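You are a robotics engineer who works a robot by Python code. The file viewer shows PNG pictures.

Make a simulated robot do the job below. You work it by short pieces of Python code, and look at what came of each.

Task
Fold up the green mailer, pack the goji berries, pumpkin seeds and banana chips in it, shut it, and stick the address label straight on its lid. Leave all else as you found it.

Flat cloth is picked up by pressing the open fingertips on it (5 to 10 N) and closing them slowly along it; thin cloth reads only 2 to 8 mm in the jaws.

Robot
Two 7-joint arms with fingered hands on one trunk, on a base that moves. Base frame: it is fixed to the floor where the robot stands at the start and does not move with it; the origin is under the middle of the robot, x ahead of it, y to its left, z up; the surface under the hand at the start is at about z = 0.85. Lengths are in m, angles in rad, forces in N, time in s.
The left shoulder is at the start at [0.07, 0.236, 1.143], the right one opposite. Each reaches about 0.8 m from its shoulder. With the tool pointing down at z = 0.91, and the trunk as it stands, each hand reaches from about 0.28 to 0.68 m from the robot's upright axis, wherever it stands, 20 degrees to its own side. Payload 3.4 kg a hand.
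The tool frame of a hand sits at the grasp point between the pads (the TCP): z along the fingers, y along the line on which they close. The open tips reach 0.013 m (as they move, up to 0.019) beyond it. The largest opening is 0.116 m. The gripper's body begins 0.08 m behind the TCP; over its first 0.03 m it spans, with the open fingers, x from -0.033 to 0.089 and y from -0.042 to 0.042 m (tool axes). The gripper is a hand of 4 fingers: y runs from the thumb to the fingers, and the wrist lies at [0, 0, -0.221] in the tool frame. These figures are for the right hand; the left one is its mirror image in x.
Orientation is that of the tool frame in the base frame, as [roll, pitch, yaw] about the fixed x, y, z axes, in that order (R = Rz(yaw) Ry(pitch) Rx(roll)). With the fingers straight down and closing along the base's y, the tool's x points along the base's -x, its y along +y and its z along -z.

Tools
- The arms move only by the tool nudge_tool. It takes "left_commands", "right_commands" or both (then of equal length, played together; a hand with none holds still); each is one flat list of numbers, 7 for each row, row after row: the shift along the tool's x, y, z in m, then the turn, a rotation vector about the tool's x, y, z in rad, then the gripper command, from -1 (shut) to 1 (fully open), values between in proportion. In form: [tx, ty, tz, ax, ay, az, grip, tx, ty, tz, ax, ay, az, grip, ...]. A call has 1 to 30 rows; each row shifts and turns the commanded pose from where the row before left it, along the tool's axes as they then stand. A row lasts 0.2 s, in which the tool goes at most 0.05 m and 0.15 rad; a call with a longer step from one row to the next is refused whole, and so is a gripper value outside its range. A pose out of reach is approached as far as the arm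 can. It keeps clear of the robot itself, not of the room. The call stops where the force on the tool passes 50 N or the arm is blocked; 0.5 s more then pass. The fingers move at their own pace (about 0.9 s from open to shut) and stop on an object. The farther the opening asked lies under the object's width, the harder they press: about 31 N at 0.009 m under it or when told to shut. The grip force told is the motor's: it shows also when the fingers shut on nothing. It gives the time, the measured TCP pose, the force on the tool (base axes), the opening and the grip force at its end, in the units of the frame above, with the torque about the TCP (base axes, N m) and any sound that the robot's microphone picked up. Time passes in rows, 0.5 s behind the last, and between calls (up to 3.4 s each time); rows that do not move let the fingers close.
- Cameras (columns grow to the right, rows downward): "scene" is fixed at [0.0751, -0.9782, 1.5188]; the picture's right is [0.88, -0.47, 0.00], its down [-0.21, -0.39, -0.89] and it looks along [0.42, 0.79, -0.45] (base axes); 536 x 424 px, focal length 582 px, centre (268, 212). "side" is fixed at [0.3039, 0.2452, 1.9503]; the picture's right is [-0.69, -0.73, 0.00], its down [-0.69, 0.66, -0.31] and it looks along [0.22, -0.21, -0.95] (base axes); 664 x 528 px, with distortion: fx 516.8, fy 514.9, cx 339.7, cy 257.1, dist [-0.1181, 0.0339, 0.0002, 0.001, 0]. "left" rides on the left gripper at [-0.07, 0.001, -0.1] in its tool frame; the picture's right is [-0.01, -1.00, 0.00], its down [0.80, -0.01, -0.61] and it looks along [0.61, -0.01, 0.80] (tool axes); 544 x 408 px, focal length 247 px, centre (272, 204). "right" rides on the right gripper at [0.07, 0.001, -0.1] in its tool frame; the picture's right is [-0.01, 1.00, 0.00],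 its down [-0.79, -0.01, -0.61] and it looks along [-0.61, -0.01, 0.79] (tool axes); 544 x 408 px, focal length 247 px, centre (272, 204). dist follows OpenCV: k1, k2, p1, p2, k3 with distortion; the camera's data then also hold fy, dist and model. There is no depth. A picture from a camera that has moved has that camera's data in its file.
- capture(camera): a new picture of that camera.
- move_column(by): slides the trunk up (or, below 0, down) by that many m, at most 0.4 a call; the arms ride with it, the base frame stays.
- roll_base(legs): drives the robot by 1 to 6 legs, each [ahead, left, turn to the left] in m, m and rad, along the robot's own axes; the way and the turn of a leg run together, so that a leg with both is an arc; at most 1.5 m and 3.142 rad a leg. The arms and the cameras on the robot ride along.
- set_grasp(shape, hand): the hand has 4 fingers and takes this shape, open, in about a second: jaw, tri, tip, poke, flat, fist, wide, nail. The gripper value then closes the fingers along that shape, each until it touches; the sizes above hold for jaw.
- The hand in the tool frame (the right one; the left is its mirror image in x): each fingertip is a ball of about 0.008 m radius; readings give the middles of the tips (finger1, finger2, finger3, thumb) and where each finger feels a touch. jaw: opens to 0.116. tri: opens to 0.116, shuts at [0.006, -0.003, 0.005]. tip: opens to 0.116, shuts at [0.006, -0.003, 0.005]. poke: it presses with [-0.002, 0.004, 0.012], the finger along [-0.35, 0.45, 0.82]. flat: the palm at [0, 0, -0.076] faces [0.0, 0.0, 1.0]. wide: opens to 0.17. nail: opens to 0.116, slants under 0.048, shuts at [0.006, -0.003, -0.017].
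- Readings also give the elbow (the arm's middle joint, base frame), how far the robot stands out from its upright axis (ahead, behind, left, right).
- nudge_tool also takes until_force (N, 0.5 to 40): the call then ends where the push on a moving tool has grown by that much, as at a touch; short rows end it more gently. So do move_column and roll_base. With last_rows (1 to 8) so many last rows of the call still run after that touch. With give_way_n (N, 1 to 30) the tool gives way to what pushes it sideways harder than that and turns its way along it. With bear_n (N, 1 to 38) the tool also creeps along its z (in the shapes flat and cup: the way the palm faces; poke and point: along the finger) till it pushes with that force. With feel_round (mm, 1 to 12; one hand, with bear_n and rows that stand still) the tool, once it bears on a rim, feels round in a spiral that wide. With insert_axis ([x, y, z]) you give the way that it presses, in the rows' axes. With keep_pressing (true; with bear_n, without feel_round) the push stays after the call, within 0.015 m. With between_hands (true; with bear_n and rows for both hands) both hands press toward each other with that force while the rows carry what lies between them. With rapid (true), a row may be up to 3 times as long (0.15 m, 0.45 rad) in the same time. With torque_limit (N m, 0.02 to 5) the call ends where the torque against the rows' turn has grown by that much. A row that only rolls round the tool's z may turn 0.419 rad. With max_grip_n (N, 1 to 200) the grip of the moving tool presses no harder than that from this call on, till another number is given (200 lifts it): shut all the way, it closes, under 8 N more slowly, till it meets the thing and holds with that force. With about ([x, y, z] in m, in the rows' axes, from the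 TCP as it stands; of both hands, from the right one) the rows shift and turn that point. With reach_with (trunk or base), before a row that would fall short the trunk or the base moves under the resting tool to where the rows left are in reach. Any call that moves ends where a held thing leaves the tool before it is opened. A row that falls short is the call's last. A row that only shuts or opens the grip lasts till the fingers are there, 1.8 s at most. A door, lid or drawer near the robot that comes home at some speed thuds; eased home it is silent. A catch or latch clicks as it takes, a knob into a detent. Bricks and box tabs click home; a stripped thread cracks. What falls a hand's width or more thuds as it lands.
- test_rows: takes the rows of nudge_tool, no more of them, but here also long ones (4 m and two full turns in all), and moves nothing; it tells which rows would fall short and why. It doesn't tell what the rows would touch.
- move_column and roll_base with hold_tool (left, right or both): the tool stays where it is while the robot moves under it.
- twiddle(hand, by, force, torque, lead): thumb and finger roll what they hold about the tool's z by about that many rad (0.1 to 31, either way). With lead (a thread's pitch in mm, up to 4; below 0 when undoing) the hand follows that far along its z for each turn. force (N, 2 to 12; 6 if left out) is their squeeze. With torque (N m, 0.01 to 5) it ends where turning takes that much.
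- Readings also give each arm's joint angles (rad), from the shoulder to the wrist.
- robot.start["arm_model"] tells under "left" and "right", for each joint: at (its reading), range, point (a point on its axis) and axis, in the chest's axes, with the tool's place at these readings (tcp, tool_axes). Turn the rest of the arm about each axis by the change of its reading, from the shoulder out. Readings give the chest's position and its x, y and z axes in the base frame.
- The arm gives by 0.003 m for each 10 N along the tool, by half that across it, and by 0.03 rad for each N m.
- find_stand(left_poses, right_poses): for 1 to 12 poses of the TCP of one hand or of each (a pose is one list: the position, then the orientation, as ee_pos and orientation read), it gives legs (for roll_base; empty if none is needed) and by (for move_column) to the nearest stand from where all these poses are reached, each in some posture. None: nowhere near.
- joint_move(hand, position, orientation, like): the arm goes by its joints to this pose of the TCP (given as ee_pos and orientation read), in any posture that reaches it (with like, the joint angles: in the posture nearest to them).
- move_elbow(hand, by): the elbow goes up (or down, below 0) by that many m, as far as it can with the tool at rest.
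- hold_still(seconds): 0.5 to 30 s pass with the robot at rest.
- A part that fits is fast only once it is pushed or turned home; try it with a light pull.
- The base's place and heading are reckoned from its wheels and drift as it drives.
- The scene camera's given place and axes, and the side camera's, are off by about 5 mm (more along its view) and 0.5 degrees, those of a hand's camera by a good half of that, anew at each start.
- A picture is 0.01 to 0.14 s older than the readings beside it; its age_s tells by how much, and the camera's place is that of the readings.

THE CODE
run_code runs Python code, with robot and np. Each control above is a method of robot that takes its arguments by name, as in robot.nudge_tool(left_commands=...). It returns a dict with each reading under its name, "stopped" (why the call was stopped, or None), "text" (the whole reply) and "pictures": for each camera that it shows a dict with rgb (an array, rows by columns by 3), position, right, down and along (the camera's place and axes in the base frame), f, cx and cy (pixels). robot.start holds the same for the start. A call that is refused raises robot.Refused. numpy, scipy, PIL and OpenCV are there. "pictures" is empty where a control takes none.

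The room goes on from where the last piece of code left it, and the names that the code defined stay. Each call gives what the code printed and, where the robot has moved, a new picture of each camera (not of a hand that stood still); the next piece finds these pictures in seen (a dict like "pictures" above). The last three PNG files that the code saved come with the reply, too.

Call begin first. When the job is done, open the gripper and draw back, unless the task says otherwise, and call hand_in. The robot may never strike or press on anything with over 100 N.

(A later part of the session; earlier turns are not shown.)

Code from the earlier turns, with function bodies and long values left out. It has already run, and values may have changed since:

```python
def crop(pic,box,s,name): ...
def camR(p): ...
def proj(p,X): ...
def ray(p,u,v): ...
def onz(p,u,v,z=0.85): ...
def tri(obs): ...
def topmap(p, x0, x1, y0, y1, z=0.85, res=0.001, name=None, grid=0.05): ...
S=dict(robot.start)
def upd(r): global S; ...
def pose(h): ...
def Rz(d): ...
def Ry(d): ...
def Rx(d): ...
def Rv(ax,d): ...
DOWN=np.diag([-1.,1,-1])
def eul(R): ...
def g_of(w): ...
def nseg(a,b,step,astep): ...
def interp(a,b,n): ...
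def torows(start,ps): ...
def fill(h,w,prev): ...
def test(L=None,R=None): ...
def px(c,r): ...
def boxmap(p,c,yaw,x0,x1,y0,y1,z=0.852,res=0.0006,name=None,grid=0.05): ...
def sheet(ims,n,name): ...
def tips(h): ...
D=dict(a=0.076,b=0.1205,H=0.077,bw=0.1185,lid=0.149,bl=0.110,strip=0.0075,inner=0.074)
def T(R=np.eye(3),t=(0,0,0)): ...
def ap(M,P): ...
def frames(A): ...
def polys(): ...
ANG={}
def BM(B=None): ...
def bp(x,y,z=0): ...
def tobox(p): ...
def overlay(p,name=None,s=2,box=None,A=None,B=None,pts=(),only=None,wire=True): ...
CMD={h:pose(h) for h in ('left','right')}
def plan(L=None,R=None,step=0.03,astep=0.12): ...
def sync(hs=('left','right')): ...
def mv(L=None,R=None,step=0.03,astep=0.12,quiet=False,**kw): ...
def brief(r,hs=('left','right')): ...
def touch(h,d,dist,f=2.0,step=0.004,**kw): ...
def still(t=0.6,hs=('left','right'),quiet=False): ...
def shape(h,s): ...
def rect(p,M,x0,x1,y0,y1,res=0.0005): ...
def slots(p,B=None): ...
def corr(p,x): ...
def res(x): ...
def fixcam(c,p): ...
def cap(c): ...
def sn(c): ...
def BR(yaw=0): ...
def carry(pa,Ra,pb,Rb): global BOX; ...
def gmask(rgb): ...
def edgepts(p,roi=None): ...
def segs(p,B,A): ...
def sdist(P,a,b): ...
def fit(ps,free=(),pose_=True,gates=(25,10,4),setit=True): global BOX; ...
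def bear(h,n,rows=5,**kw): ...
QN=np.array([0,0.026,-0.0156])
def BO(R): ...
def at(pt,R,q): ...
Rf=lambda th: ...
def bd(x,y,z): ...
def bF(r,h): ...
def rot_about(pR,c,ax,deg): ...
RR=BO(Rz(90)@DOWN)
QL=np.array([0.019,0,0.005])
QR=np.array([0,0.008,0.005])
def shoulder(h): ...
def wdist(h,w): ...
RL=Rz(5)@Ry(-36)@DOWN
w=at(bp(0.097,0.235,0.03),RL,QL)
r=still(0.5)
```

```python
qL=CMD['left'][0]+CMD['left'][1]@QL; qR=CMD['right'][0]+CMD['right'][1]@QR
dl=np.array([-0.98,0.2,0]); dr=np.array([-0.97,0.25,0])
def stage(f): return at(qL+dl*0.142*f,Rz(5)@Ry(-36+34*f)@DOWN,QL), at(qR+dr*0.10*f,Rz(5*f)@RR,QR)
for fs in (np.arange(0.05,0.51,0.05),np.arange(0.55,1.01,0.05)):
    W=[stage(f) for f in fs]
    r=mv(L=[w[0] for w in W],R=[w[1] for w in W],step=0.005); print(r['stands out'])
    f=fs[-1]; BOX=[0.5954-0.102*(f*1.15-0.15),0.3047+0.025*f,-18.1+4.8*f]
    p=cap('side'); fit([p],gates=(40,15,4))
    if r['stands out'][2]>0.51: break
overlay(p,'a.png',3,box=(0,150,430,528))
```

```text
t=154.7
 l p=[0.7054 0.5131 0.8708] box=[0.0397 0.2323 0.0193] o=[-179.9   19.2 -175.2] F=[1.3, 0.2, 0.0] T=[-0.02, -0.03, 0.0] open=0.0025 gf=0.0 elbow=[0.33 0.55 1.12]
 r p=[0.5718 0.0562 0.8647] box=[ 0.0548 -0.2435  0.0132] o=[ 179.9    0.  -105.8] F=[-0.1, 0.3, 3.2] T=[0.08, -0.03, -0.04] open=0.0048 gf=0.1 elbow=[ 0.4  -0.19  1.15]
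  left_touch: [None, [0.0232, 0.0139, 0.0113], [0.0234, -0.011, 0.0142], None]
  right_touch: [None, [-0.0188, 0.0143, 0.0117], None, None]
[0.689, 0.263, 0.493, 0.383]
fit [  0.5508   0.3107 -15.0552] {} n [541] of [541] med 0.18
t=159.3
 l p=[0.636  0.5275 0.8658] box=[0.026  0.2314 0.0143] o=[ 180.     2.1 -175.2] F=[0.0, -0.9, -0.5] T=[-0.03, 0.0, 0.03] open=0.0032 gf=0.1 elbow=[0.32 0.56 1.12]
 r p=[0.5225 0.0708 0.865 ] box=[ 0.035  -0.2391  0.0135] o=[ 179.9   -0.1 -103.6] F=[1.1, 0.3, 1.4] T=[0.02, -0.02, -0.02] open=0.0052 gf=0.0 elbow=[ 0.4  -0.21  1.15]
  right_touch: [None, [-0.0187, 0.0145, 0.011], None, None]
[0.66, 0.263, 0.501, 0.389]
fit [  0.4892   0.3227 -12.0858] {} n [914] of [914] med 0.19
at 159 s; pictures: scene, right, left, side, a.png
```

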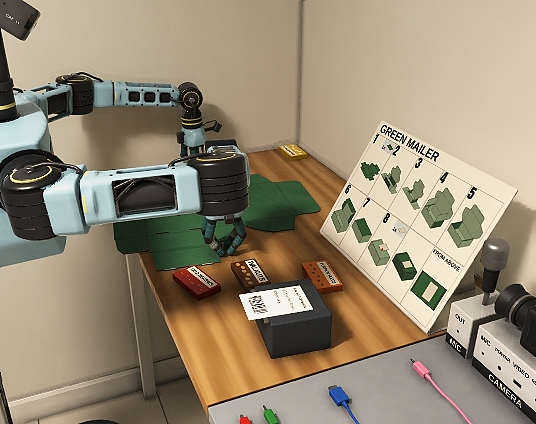

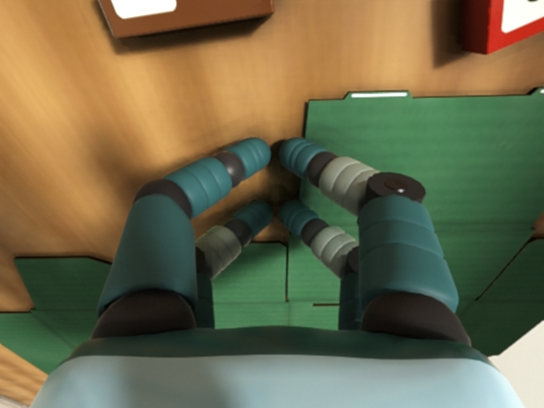

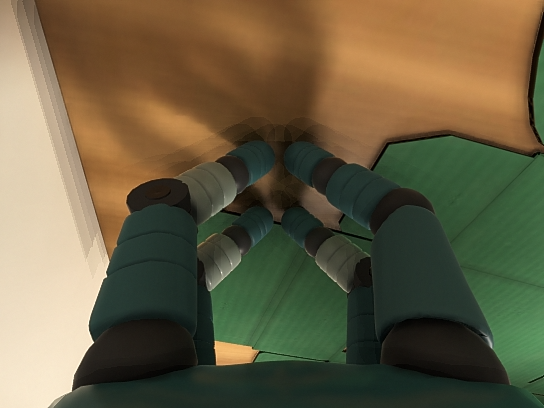

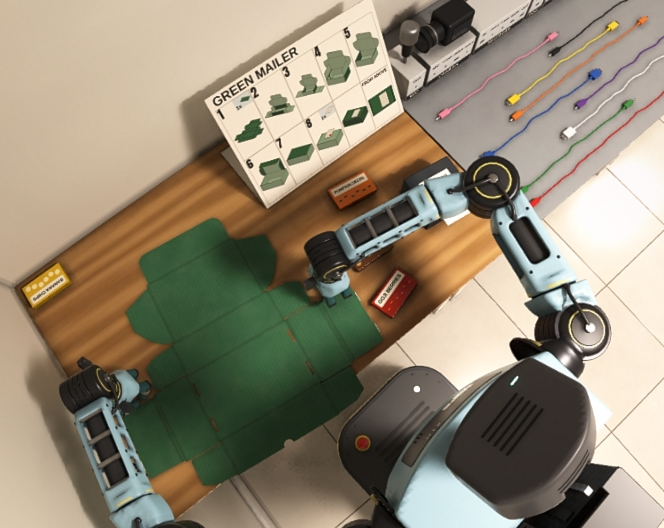

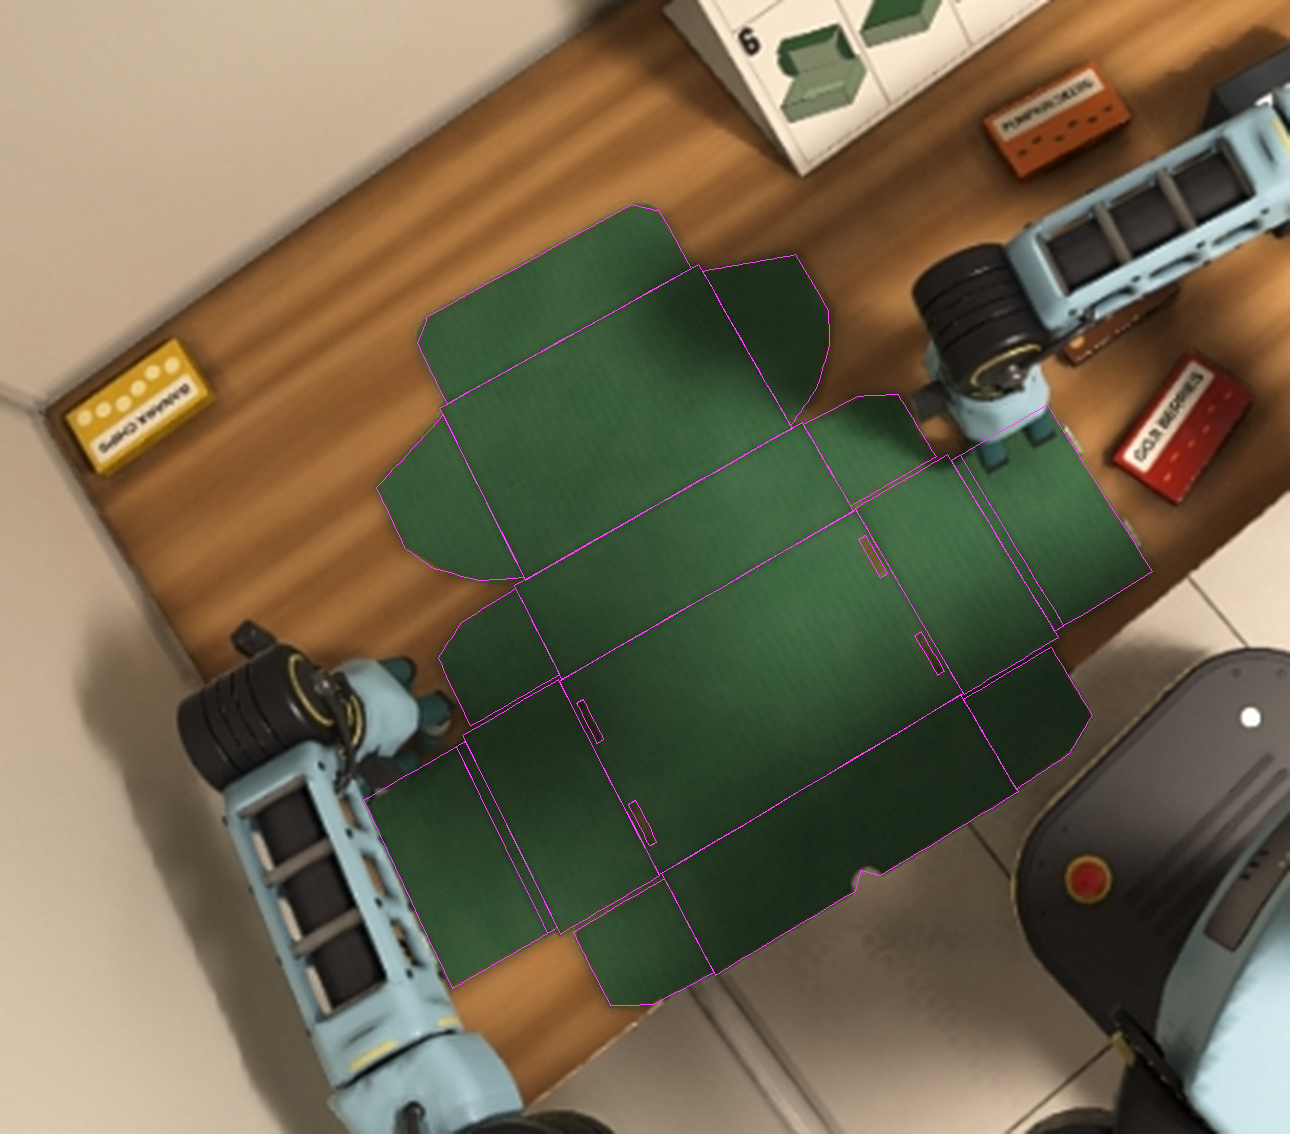

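```python
r=mv(L=[(CMD['left'][0]+[0.005,0,0.06],None),([0.68,0.40,0.95],BR(0))],R=[(CMD['right'][0]+[0.005,0,0.09],None)],quiet=True)
def roll(legs,**kw):
    r=upd(robot.roll_base(legs=legs,**kw)); r2=still(0.8,quiet=True); sync(); print('robot',r2['robot x, y, heading'],r2['stands out'],r.get('stopped')); return r
roll([[-0.10,-0.02,0]])
r=mv(L=[(bp(0.04,0.03,0.12),BR(0),1)],R=[([0.40,0.10,0.97],BO(Rz(90)@DOWN))]); still(0.5,quiet=True)
pl=cap('left'); pr=cap('right')
fit([cap('side')],setit=False); fit([pl,pr],setit=False); fit([pl],setit=False); fit([pr],setit=False)
overlay(pl,'a.png',2.2); overlay(pr,'b.png',2.2)
```

```text
robot [-0.0319, 0.0994, 0.001] [0.706, 0.263, 0.424, 0.391] None
t=165.8
 l p=[0.5339 0.3403 0.97  ] box=[0.04   0.0265 0.1185] o=[179.7   0.2 168.2] F=[0.5, 0.9, 0.3] T=[0.03, 0.01, 0.01] open=0.1159 gf=0.0 elbow=[0.26 0.49 1.16]
 r p=[0.3984 0.1004 0.9712] box=[-0.0423 -0.2364  0.1197] o=[ 179.9   -0.2 -102.4] F=[0.2, -0.4, 0.1] T=[-0.01, -0.01, 0.0] open=0.0053 gf=0.0 elbow=[ 0.3  -0.19  1.2 ]
fit [  0.4887   0.3233 -12.2267] {} n [869] of [879] med 0.21
fit [  0.4884   0.3239 -12.4205] {} n [436, 686] of [464, 728] med 0.51
fit [  0.4888   0.3236 -12.3886] {} n [436] of [464] med 0.26
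fit [  0.4875   0.3241 -12.1913] {} n [686] of [728] med 0.58
at 166 s; pictures: scene, right, left, side, a.png, b.png
```

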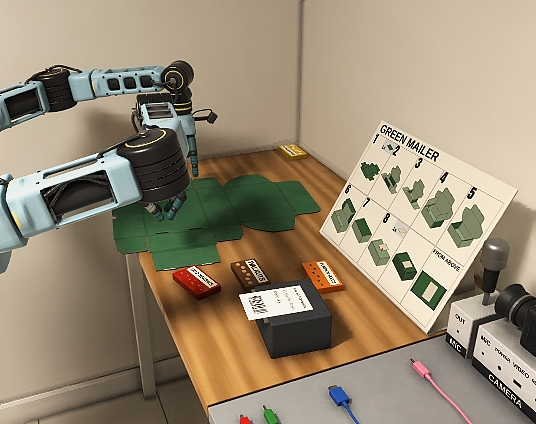

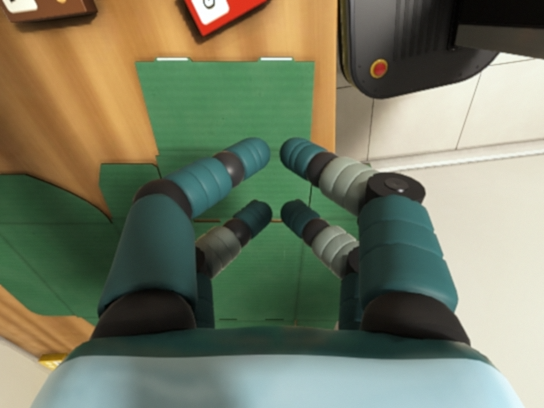

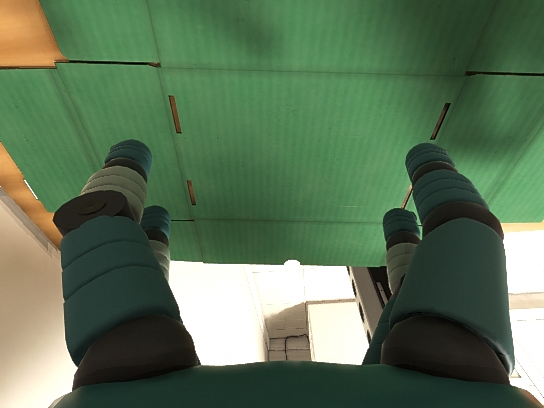

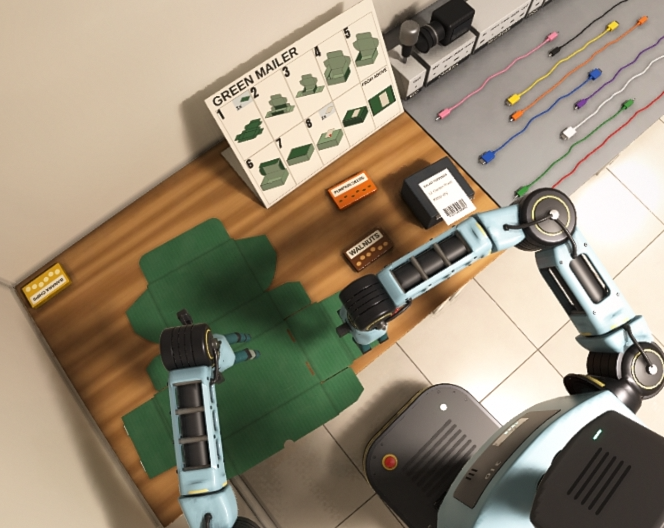

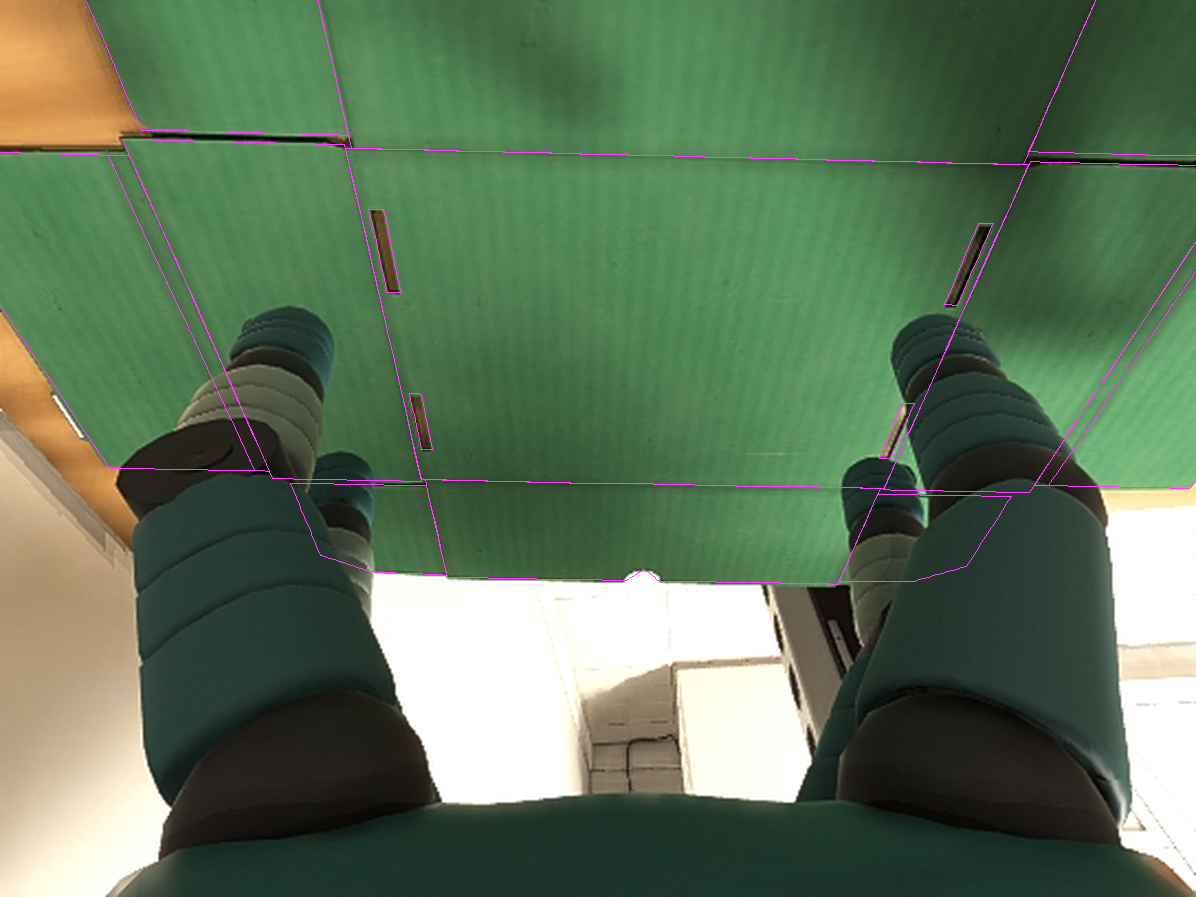

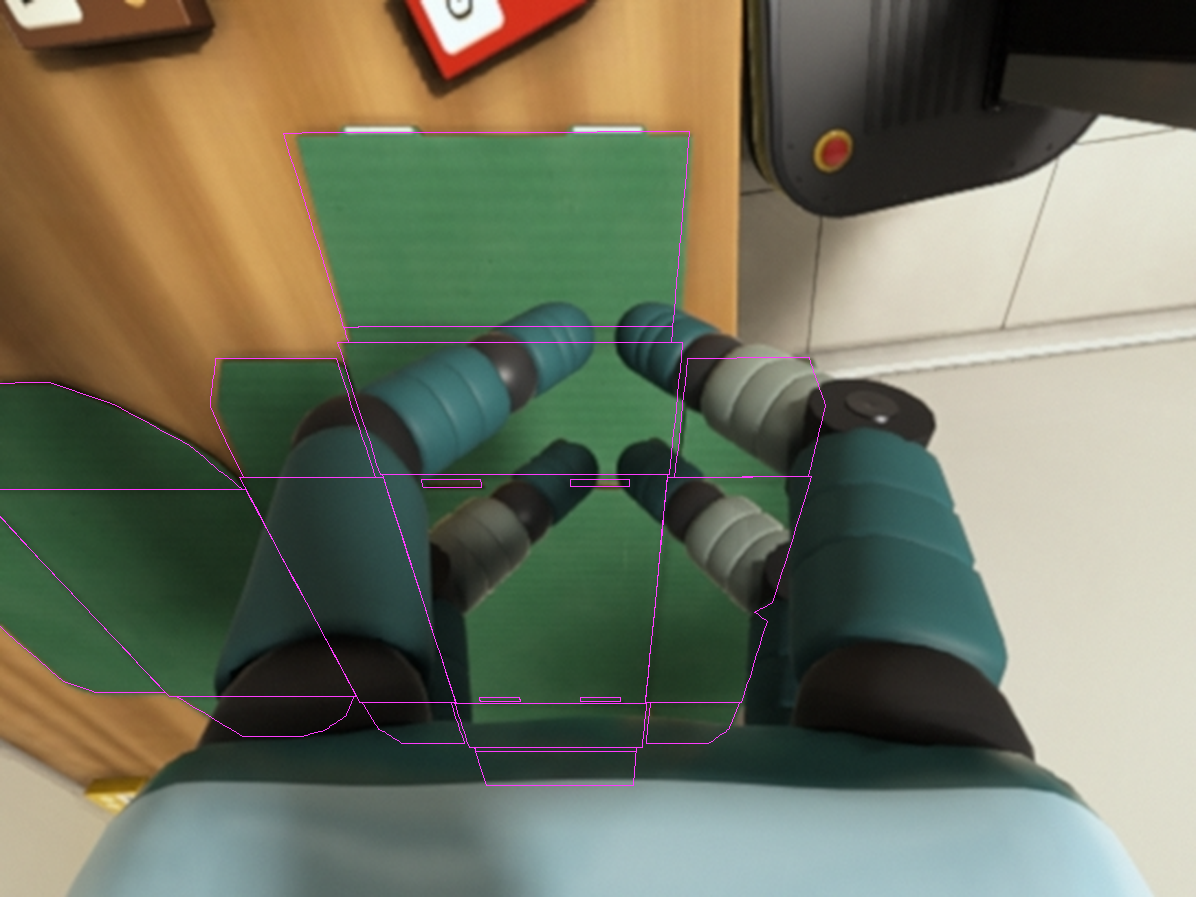

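```python
BOX=[0.4887,0.3235,-12.3]
r=mv(L=[(bp(0.012,0.06,0.019),BR(0),g_of(0.06))],quiet=True)
r=bear('left',14,rows=6,keep_pressing=True)
shape('right','nail')
r=mv(R=[at(bp(-0.19,-0.07,0.06),Rf(30),QN)+(g_of(0.04),),at(bp(-0.175,-0.07,-0.0135),Rf(30),QN)]); print(r['stands out'])
r=mv(R=[at(bp(-0.139,-0.07,-0.0135),Rf(30),QN)],step=0.006,until_force=3)
def fpt(al,r_,y,off=0.0095):
    a=np.radians(al); return bp(-D['a']-r_*np.cos(a)-off*np.sin(a),y,r_*np.sin(a)-off*np.cos(a))
for als in ([0,3,6,10],[14,18,22],[26,30,35,40]):
    r=mv(R=[at(fpt(a,0.063,-0.07),Rf(30),QN) for a in als],quiet=True); r=still(0.6,quiet=True); print(als[-1],bF(r,'right'),r.get('right_touch'),bF(r,'left'))
overlay(cap('right'),'a.png',2.2,A={'front':40})
```

```text
t=169.6
 l p=[0.5119 0.378  0.8661] box=[0.0111 0.0582 0.0146] o=[-180.     0.2  167.7] F=[0.4, 2.7, 12.6] T=[0.03, 0.08, -0.01] open=0.0595 gf=0.1 elbow=[0.24 0.52 1.12]
  left_mean force: [0.37, 1.31, 11.63]
  left_still pressing with: 14
  left_touch: [[-0.017, 0.0414, 0.0135], [0.0198, 0.0422, 0.0134], [0.0206, -0.0413, 0.0135], [-0.0168, -0.0416, 0.0131]]
  right_mean force: [-0.12, -0.09, 0.0]
!! right off by 0.0854 m 3.6 deg [-0.0052 -0.0206  0.0827]
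t=173.3
 r p=[0.3272 0.2653 0.9202] box=[-0.1454 -0.0913  0.0687] o=[-153.6    0.1 -102.3] F=[0.0, 0.4, -0.1] T=[-0.03, 0.0, 0.01] open=0.0380 gf=0.0 elbow=[ 0.28 -0.01  1.2 ]
  left_still pressing with: 14
  left_touch: [[-0.0188, 0.041, 0.0124], [0.02, 0.0422, 0.0127], [0.0202, -0.0418, 0.0137], None]
  right hand out of reach, approached as far as the arm can: row 8 (row 8: the arm would meet the robot's body; short by 0.025 m and 0.07 rad)
[0.64, 0.263, 0.484, 0.303]
t=176.8 STOP:stopped in row 13 (right hand): the force on the tool changed by as much as was asked; the commanded pose now lies on the row's line, as far along as 
 r p=[0.3549 0.2746 0.8595] box=[-0.1203 -0.0763  0.008 ] o=[-151.5    0.  -102.3] F=[1.3, 1.0, 1.3] T=[0.02, 0.07, -0.01] open=0.0384 gf=0.1 elbow=[0.28 0.   1.11]
  left_still pressing with: 14
  left_touch: [[-0.0176, 0.0423, 0.0128], [0.0192, 0.0428, 0.013], [0.0186, -0.0422, 0.0132], None]
  right_touch: [[0.0191, 0.0289, -0.0097], [-0.0193, 0.0296, -0.0089], None, None]
  right hand out of reach, approached as far as the arm can: row 12 (row 12: the arm would meet the robot's body; short by 0.003 m and 0.0 rad)
!! right off by 0.0086 m 1.4 deg [-0.0077 -0.0004  0.0037]
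t=177.7
 r p=[0.3592 0.278  0.8563] box=[-0.1168 -0.072   0.0048] o=[-151.4   -0.2 -102.2] F=[-7.8, -2.6, 17.2] T=[0.07, 0.5, 0.13] open=0.0360 gf=0.0 elbow=[ 0.27 -0.    1.09]
  left_still pressing with: 14
  left_touch: [[-0.0177, 0.0423, 0.0127], [0.02, 0.0421, 0.0131], [0.0194, -0.0408, 0.0137], [-0.0163, -0.0413, 0.0129]]
  right_touch: [[0.019, 0.0272, -0.0113], [-0.0189, 0.0268, -0.0114], None, None]
  right hand out of reach, approached as far as the arm can: row 1 (row 1: the arm would meet the robot's body; short by 0.012 m and 0.017 rad)
10 [-5.6539 -3.6891 19.34  ] [[0.0181, 0.0268, -0.0099], [-0.019, 0.0267, -0.0104], None, None] [ 3.5501  1.3677 13.56  ]
22 [-3.5585 -0.2027  7.54  ] [[0.018, 0.0295, -0.0072], [-0.0178, 0.0298, -0.0067], None, None] [-0.8134  1.102  15.41  ]
40 [-0.0668  0.1185  0.2   ] None [-1.7318  0.1035 14.52  ]
at 182 s; pictures: scene, right, left, side, a.png
```

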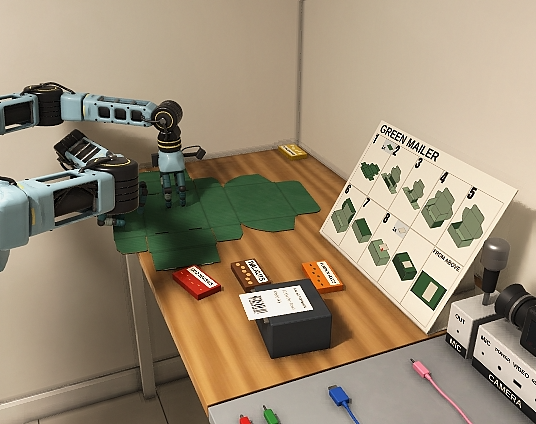

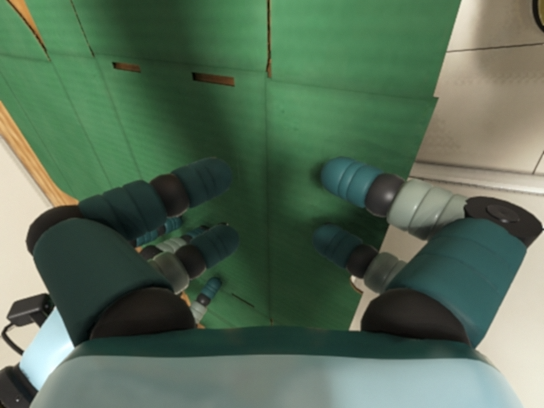

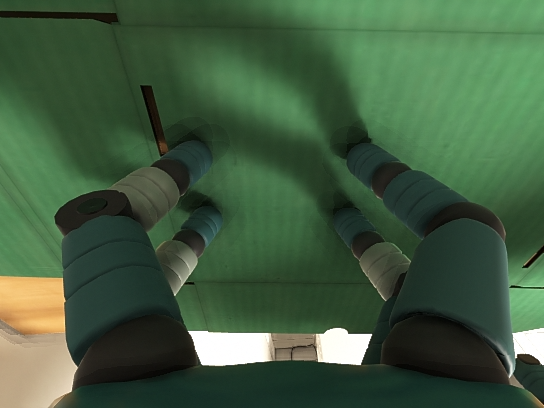

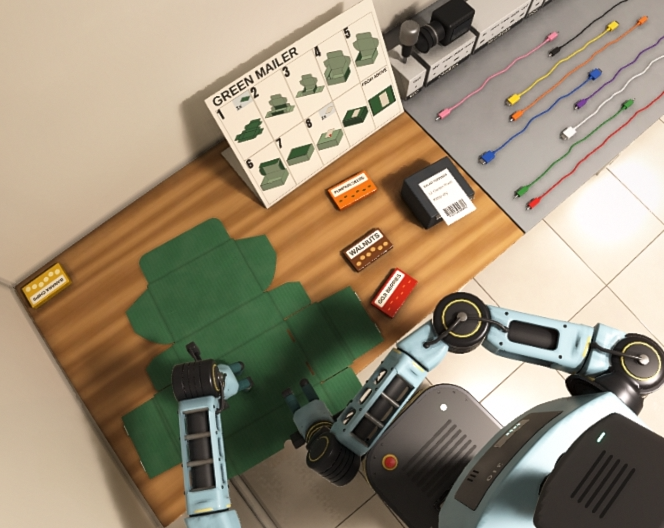

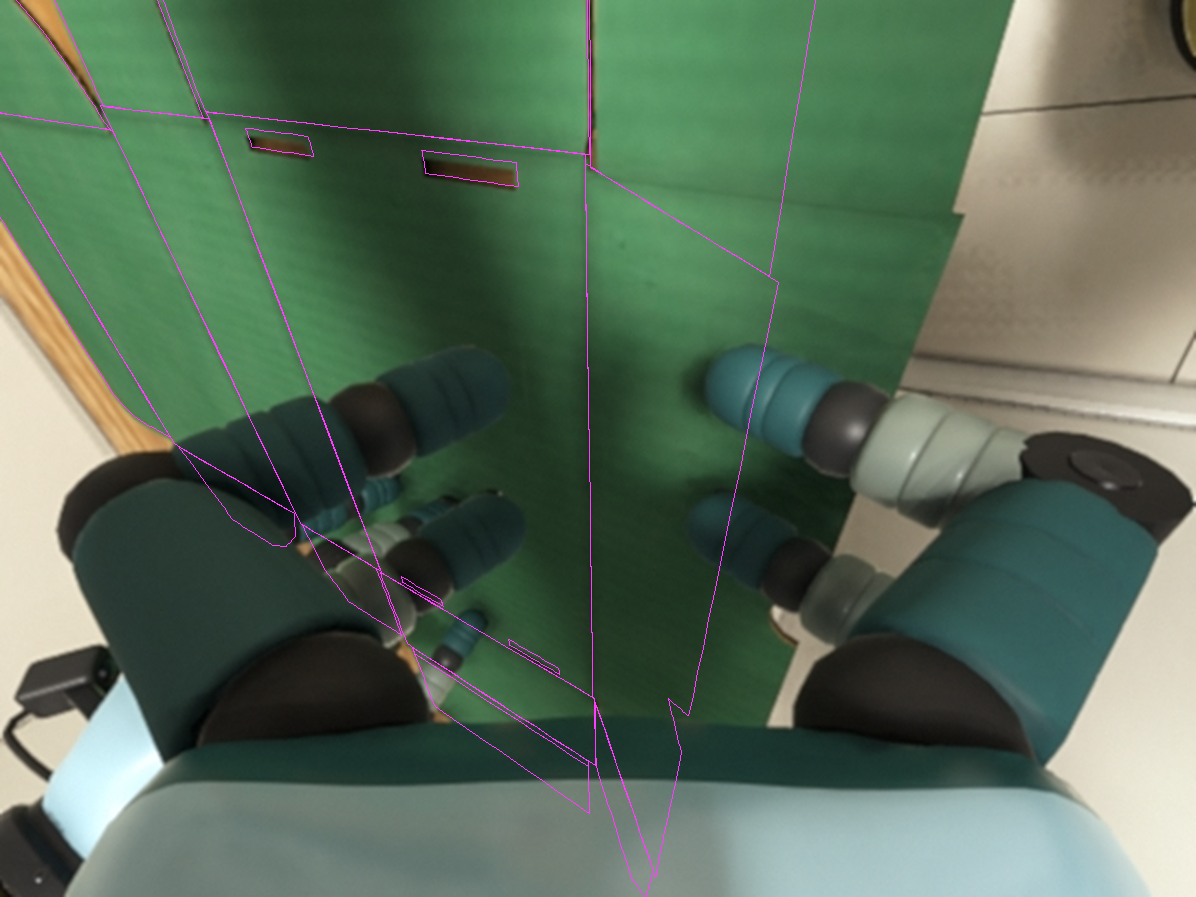

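```python
class Halt(Exception): pass
_mv=mv
def mv(L=None,R=None,check=True,**kw):
    if check:
        st,ps=plan(L,R,0.05,0.15)
        n=len(next(iter(ps.values())))
        k=int(np.ceil(n/30)); idx=sorted(set(list(range(k-1,n,k))+[n-1]))[-30:]
        t=robot.test_rows(**{h+'_commands':torows(st[h],[ps[h][i] for i in idx]) for h in ps})
        if 'every row is in reach' not in t['text']:
            raise Halt(t['text'][:900])
    r=_mv(L=L,R=R,**kw)
    if any('out of reach' in k for k in r): raise Halt('short: '+str([(k,v) for k,v in r.items() if 'out of reach' in k]))
    if r.get('stopped') and 'until_force' not in kw: raise Halt(r['stopped'])
    return r
sync()
r=mv(L=[(CMD['left'][0]+[0,0,0.04],None)],R=[(CMD['right'][0]+[0,-0.03,0.05],None)],quiet=True)
roll([[-0.07,0.0,0]])
r=mv(L=[(bp(0.012,0.06,0.06),BR(0))],quiet=True); still(0.5,quiet=True)
fit([cap('left')],setit=False); fit([cap('side')])
test(R=[at(bp(-0.19,-0.07,0.06),Rf(30),QN),at(bp(-0.175,-0.07,-0.0135),Rf(30),QN),at(bp(-0.139,-0.07,-0.0135),Rf(30),QN),at(fpt(60,0.063,-0.07),Rf(25),QN),at(fpt(120,0.063,-0.07),Rf(20),QN)])
```

```text
robot [-0.1014, 0.0997, 0.009] [0.64, 0.263, 0.488, 0.299] None
fit [  0.4888   0.3252 -12.322 ] {} n [397] of [437] med 0.62
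fit [  0.4887   0.3232 -12.2144] {} n [521] of [521] med 0.20
right hand would fall short: row 1, 2, 3, 4, 5 (row 1: joint 2 at its end (1 is at the shoulder); short by 0.009 m and 0.0 rad; no clear posture reaches the last pose from here; it does with the base 0.1 m ahead and 0.0 to the left; it does with the tool turned by [0.244, -0.052, 0.087] rad about the base axes; with reach_with the robot looks for a place from which the rows are in reach)
right fingertips at the last pose, as now bent (base frame): [[0.418, 0.248, 0.911], [0.426, 0.286, 0.911], [0.473, 0.275, 0.929], [0.465, 0.238, 0.929]]
at 188 s; pictures: scene, right, left, side
```

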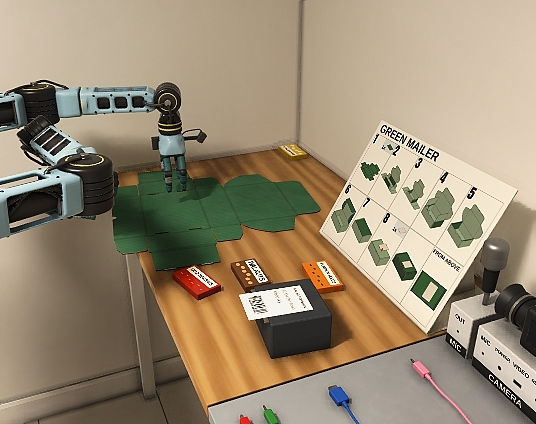

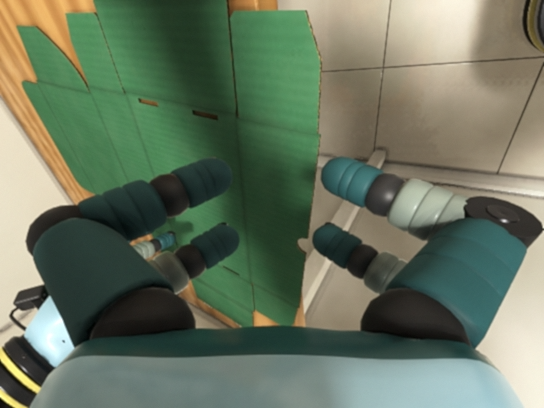

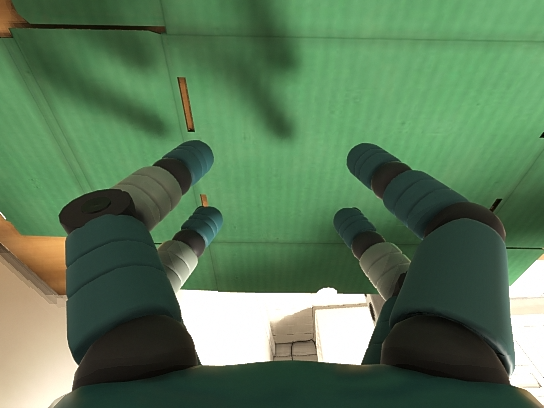

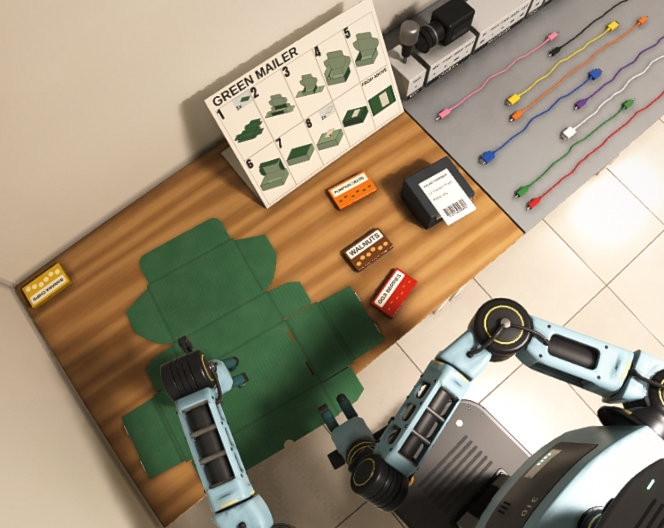

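```python
r=mv(L=[(CMD['left'][0]+[0,-0.07,0.0],None)],R=[(CMD['right'][0]+[0,-0.05,0.02],None)],quiet=True)
roll([[0.0,0.07,0]])
r=mv(L=[(bp(0.012,0.06,0.06),BR(0))]); still(0.5,quiet=True); print(S['stands out'])
fit([cap('left')],setit=False); fit([cap('side')])
test(R=[at(bp(-0.19,-0.07,0.06),Rf(30),QN),at(bp(-0.175,-0.07,-0.0135),Rf(30),QN),at(bp(-0.139,-0.07,-0.0135),Rf(30),QN),at(fpt(60,0.063,-0.07),Rf(25),QN),at(fpt(120,0.063,-0.07),Rf(20),QN)])
```

```text
robot [-0.1015, 0.1729, 0.006] [0.714, 0.263, 0.386, 0.292] None
t=192.1
 l p=[0.5128 0.3779 0.9108] box=[0.012  0.0586 0.0593] o=[179.9   0.  167.8] F=[-0.2, -0.2, -0.2] T=[0.04, -0.02, -0.01] open=0.0599 gf=0.0 elbow=[0.22 0.49 1.14]
[0.713, 0.263, 0.385, 0.292]
fit [  0.4874   0.3251 -12.2934] {} n [384] of [416] med 1.01
fit [  0.4887   0.3232 -12.2148] {} n [995] of [999] med 0.21
every row is in reach
right fingertips at the last pose, as now bent (base frame): [[0.418, 0.248, 0.911], [0.426, 0.285, 0.911], [0.474, 0.275, 0.929], [0.466, 0.238, 0.929]]
at 193 s; pictures: scene, right, side
```

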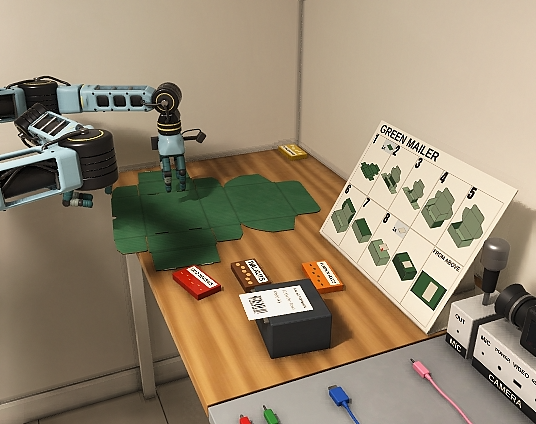

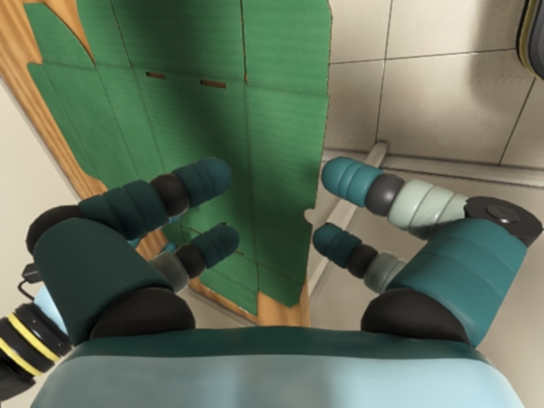

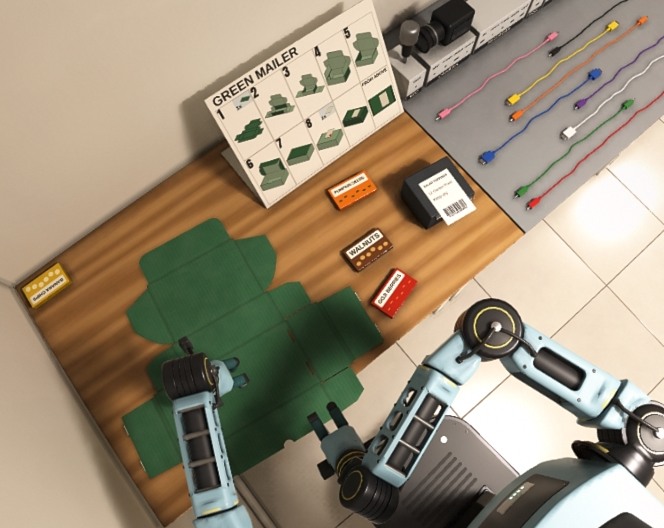

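```python
BOX=[0.488,0.3245,-12.27]
r=mv(L=[(bp(0.012,0.06,0.019),BR(0),g_of(0.06))],quiet=True)
r=bear('left',14,rows=6,keep_pressing=True)
r=mv(R=[at(bp(-0.19,-0.07,0.06),Rf(30),QN),at(bp(-0.175,-0.07,0.0),Rf(30),QN)],quiet=True)
r=mv(R=[at(bp(-0.175,-0.07,-0.0135),Rf(30),QN),at(bp(-0.139,-0.07,-0.0135),Rf(30),QN)],step=0.006,until_force=3,quiet=True); print(tobox(tips('right')))
if r.get('stopped'): raise Halt('touch')
for als in ([0,3,6,10],[14,18,22],[26,30,35,40]):
    r=mv(R=[at(fpt(a,0.063,-0.07),Rf(30),QN) for a in als],quiet=True); r=still(0.6,quiet=True); print(als[-1],bF(r,'right'),r.get('right_touch'),bF(r,'left'))
overlay(cap('right'),'a.png',2.2,A={'front':40})
```

```text
t=194.9
 l p=[0.5111 0.3789 0.8655] box=[0.011  0.0581 0.014 ] o=[-179.9    0.2  167.8] F=[-0.3, 0.6, 14.7] T=[-0.09, 0.06, 0.03] open=0.0603 gf=0.1 elbow=[0.23 0.49 1.11]
  left_mean force: [0.05, 0.47, 9.97]
  left_still pressing with: 14
  left_touch: [None, [0.0184, 0.0422, 0.0132], [0.0182, -0.0412, 0.0127], [-0.0185, -0.0422, 0.0137]]
  right_mean force: [-0.11, -0.04, -0.11]
[[-0.1408 -0.0872 -0.0143]
 [-0.1412 -0.0491 -0.014 ]
 [-0.0964 -0.0493  0.0121]
 [-0.0955 -0.0873  0.0122]]
10 [-0.1631 -0.0969 -2.47  ] [[0.0196, 0.0321, -0.0304], [-0.0186, 0.0319, -0.0304], None, None] [ 0.3645  0.0179 14.    ]
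22 [ 0.1393  0.1122 -4.46  ] [[0.0185, 0.0255, -0.0225], [-0.0182, 0.0238, -0.0229], None, None] [-0.8833 -0.3149 14.31  ]
40 [-1.8268 -0.5406 -5.08  ] [[0.0188, 0.0212, -0.0176], [-0.0188, 0.0204, -0.0181], None, None] [-0.1388 -1.6676 12.96  ]
at 206 s; pictures: scene, right, left, side, a.png
```

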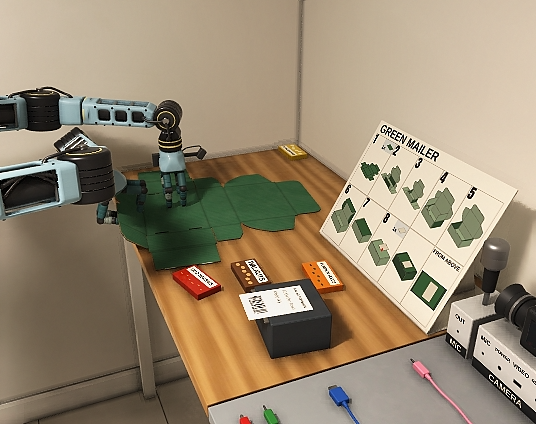

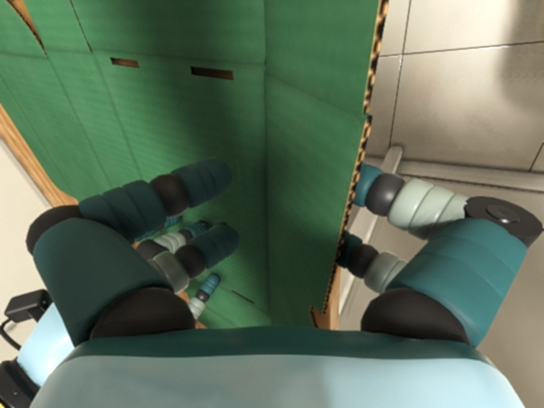

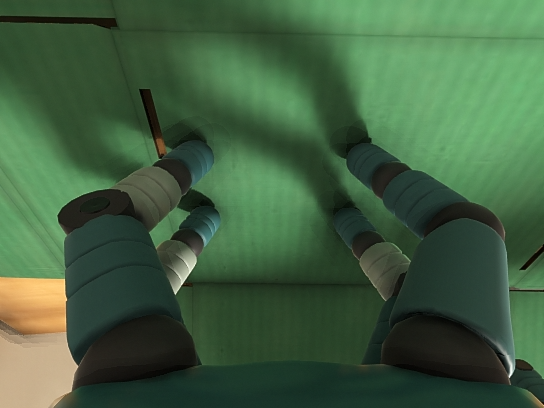

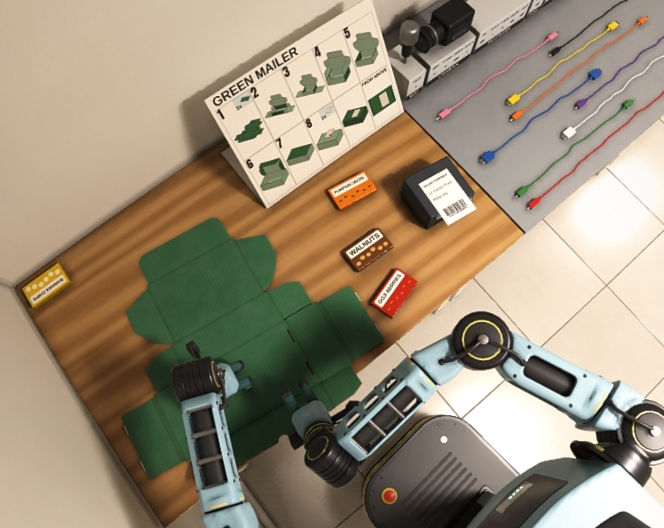

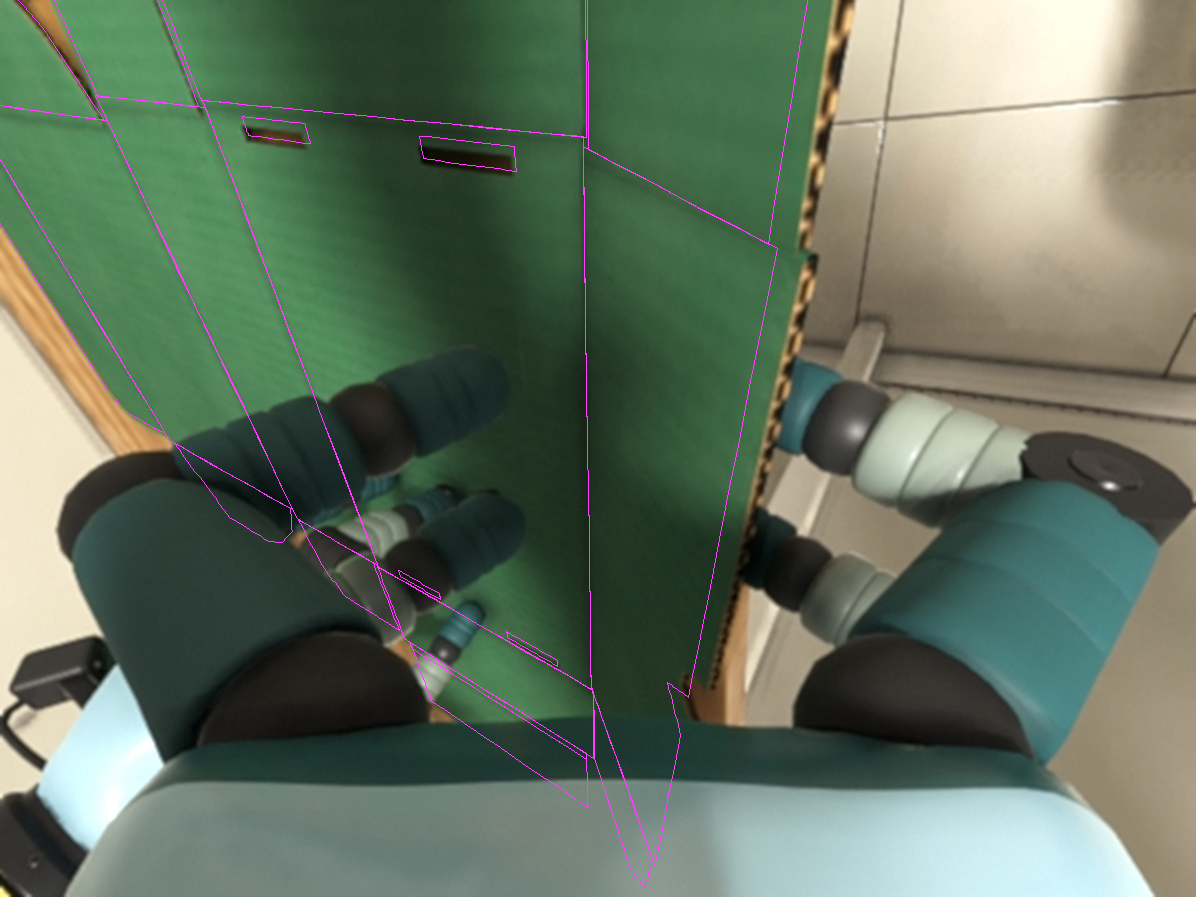

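```python
r=bear('left',22,rows=5,keep_pressing=True)
for als in ([45,50,55,60],[65,70,75,80],[85,90,95,100],[105,110]):
    r=mv(R=[at(fpt(a,0.063,-0.07+0.012*min(1,(a-40)/40)),Rf(30-(a-40)/8),QN) for a in als],quiet=True); r=still(0.6,quiet=True); print(als[-1],bF(r,'right'),r.get('right_touch'),bF(r,'left'))
pa=cap('right')
for als in ([105,100],[95,90],[85,80],[75,70]):
    r=mv(R=[at(fpt(a,0.063,-0.058),Rf(22),QN) for a in als],quiet=True); r=still(0.6,quiet=True); print(als[-1],bF(r,'right'),r.get('right_touch'))
    if not r.get('right_touch'): break
ANG['front']=als[-1]
overlay(pa,'a.png',2.2,A={'front':110}); overlay(cap('right'),'b.png',2.2)
```

```text
t=207.2
 l p=[0.5102 0.3777 0.8672] box=[0.0104 0.0567 0.0157] o=[-179.9    0.   167.8] F=[-0.9, -0.6, 21.8] T=[0.0, 0.18, 0.03] open=0.0604 gf=0.2 elbow=[0.23 0.49 1.11]
  left_mean force: [-0.73, -1.12, 19.05]
  left_still pressing with: 22
  left_touch: [[-0.0174, 0.042, 0.0136], [0.0188, 0.043, 0.0133], [0.0184, -0.042, 0.0128], [-0.0208, -0.0421, 0.0133]]
  right_mean force: [-0.46, 0.5, -5.12]
  right_touch: [[0.0188, 0.0212, -0.0184], [-0.0193, 0.0211, -0.0176], None, None]
60 [-3.1663 -1.9576 -3.45  ] [[0.0185, 0.0201, -0.0162], [-0.0188, 0.0189, -0.0176], None, None] [-0.1542 -0.0438 21.4   ]
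80 [-3.2713 -1.6632 -2.34  ] [[0.0188, 0.0203, -0.0136], [-0.0186, 0.0204, -0.0136], None, None] [ 0.5451  0.1288 21.34  ]
100 [-3.777  -0.5144 -1.15  ] [[0.0182, 0.0214, -0.0123], [-0.0193, 0.0205, -0.0122], None, None] [ 0.6021 -0.698  20.55  ]
110 [-3.7282  0.6731 -0.34  ] [[0.0187, 0.0216, -0.0117], [-0.0201, 0.0209, -0.0121], None, None] [ 0.0897 -0.789  20.88  ]
100 [-1.351  -0.3757  1.15  ] [[0.0192, 0.0197, -0.0124], [-0.0196, 0.0196, -0.0112], None, None]
90 [-1.5206  0.2628  0.6   ] [[0.0195, 0.0192, -0.0124], [-0.0189, 0.0204, -0.0134], None, None]
80 [-0.5243  0.3874 -0.06  ] [[0.0192, 0.0192, -0.0138], None, None, None]
70 [-0.0956 -0.031  -0.36  ] None
at 222 s; pictures: scene, right, side, a.png, b.png
```

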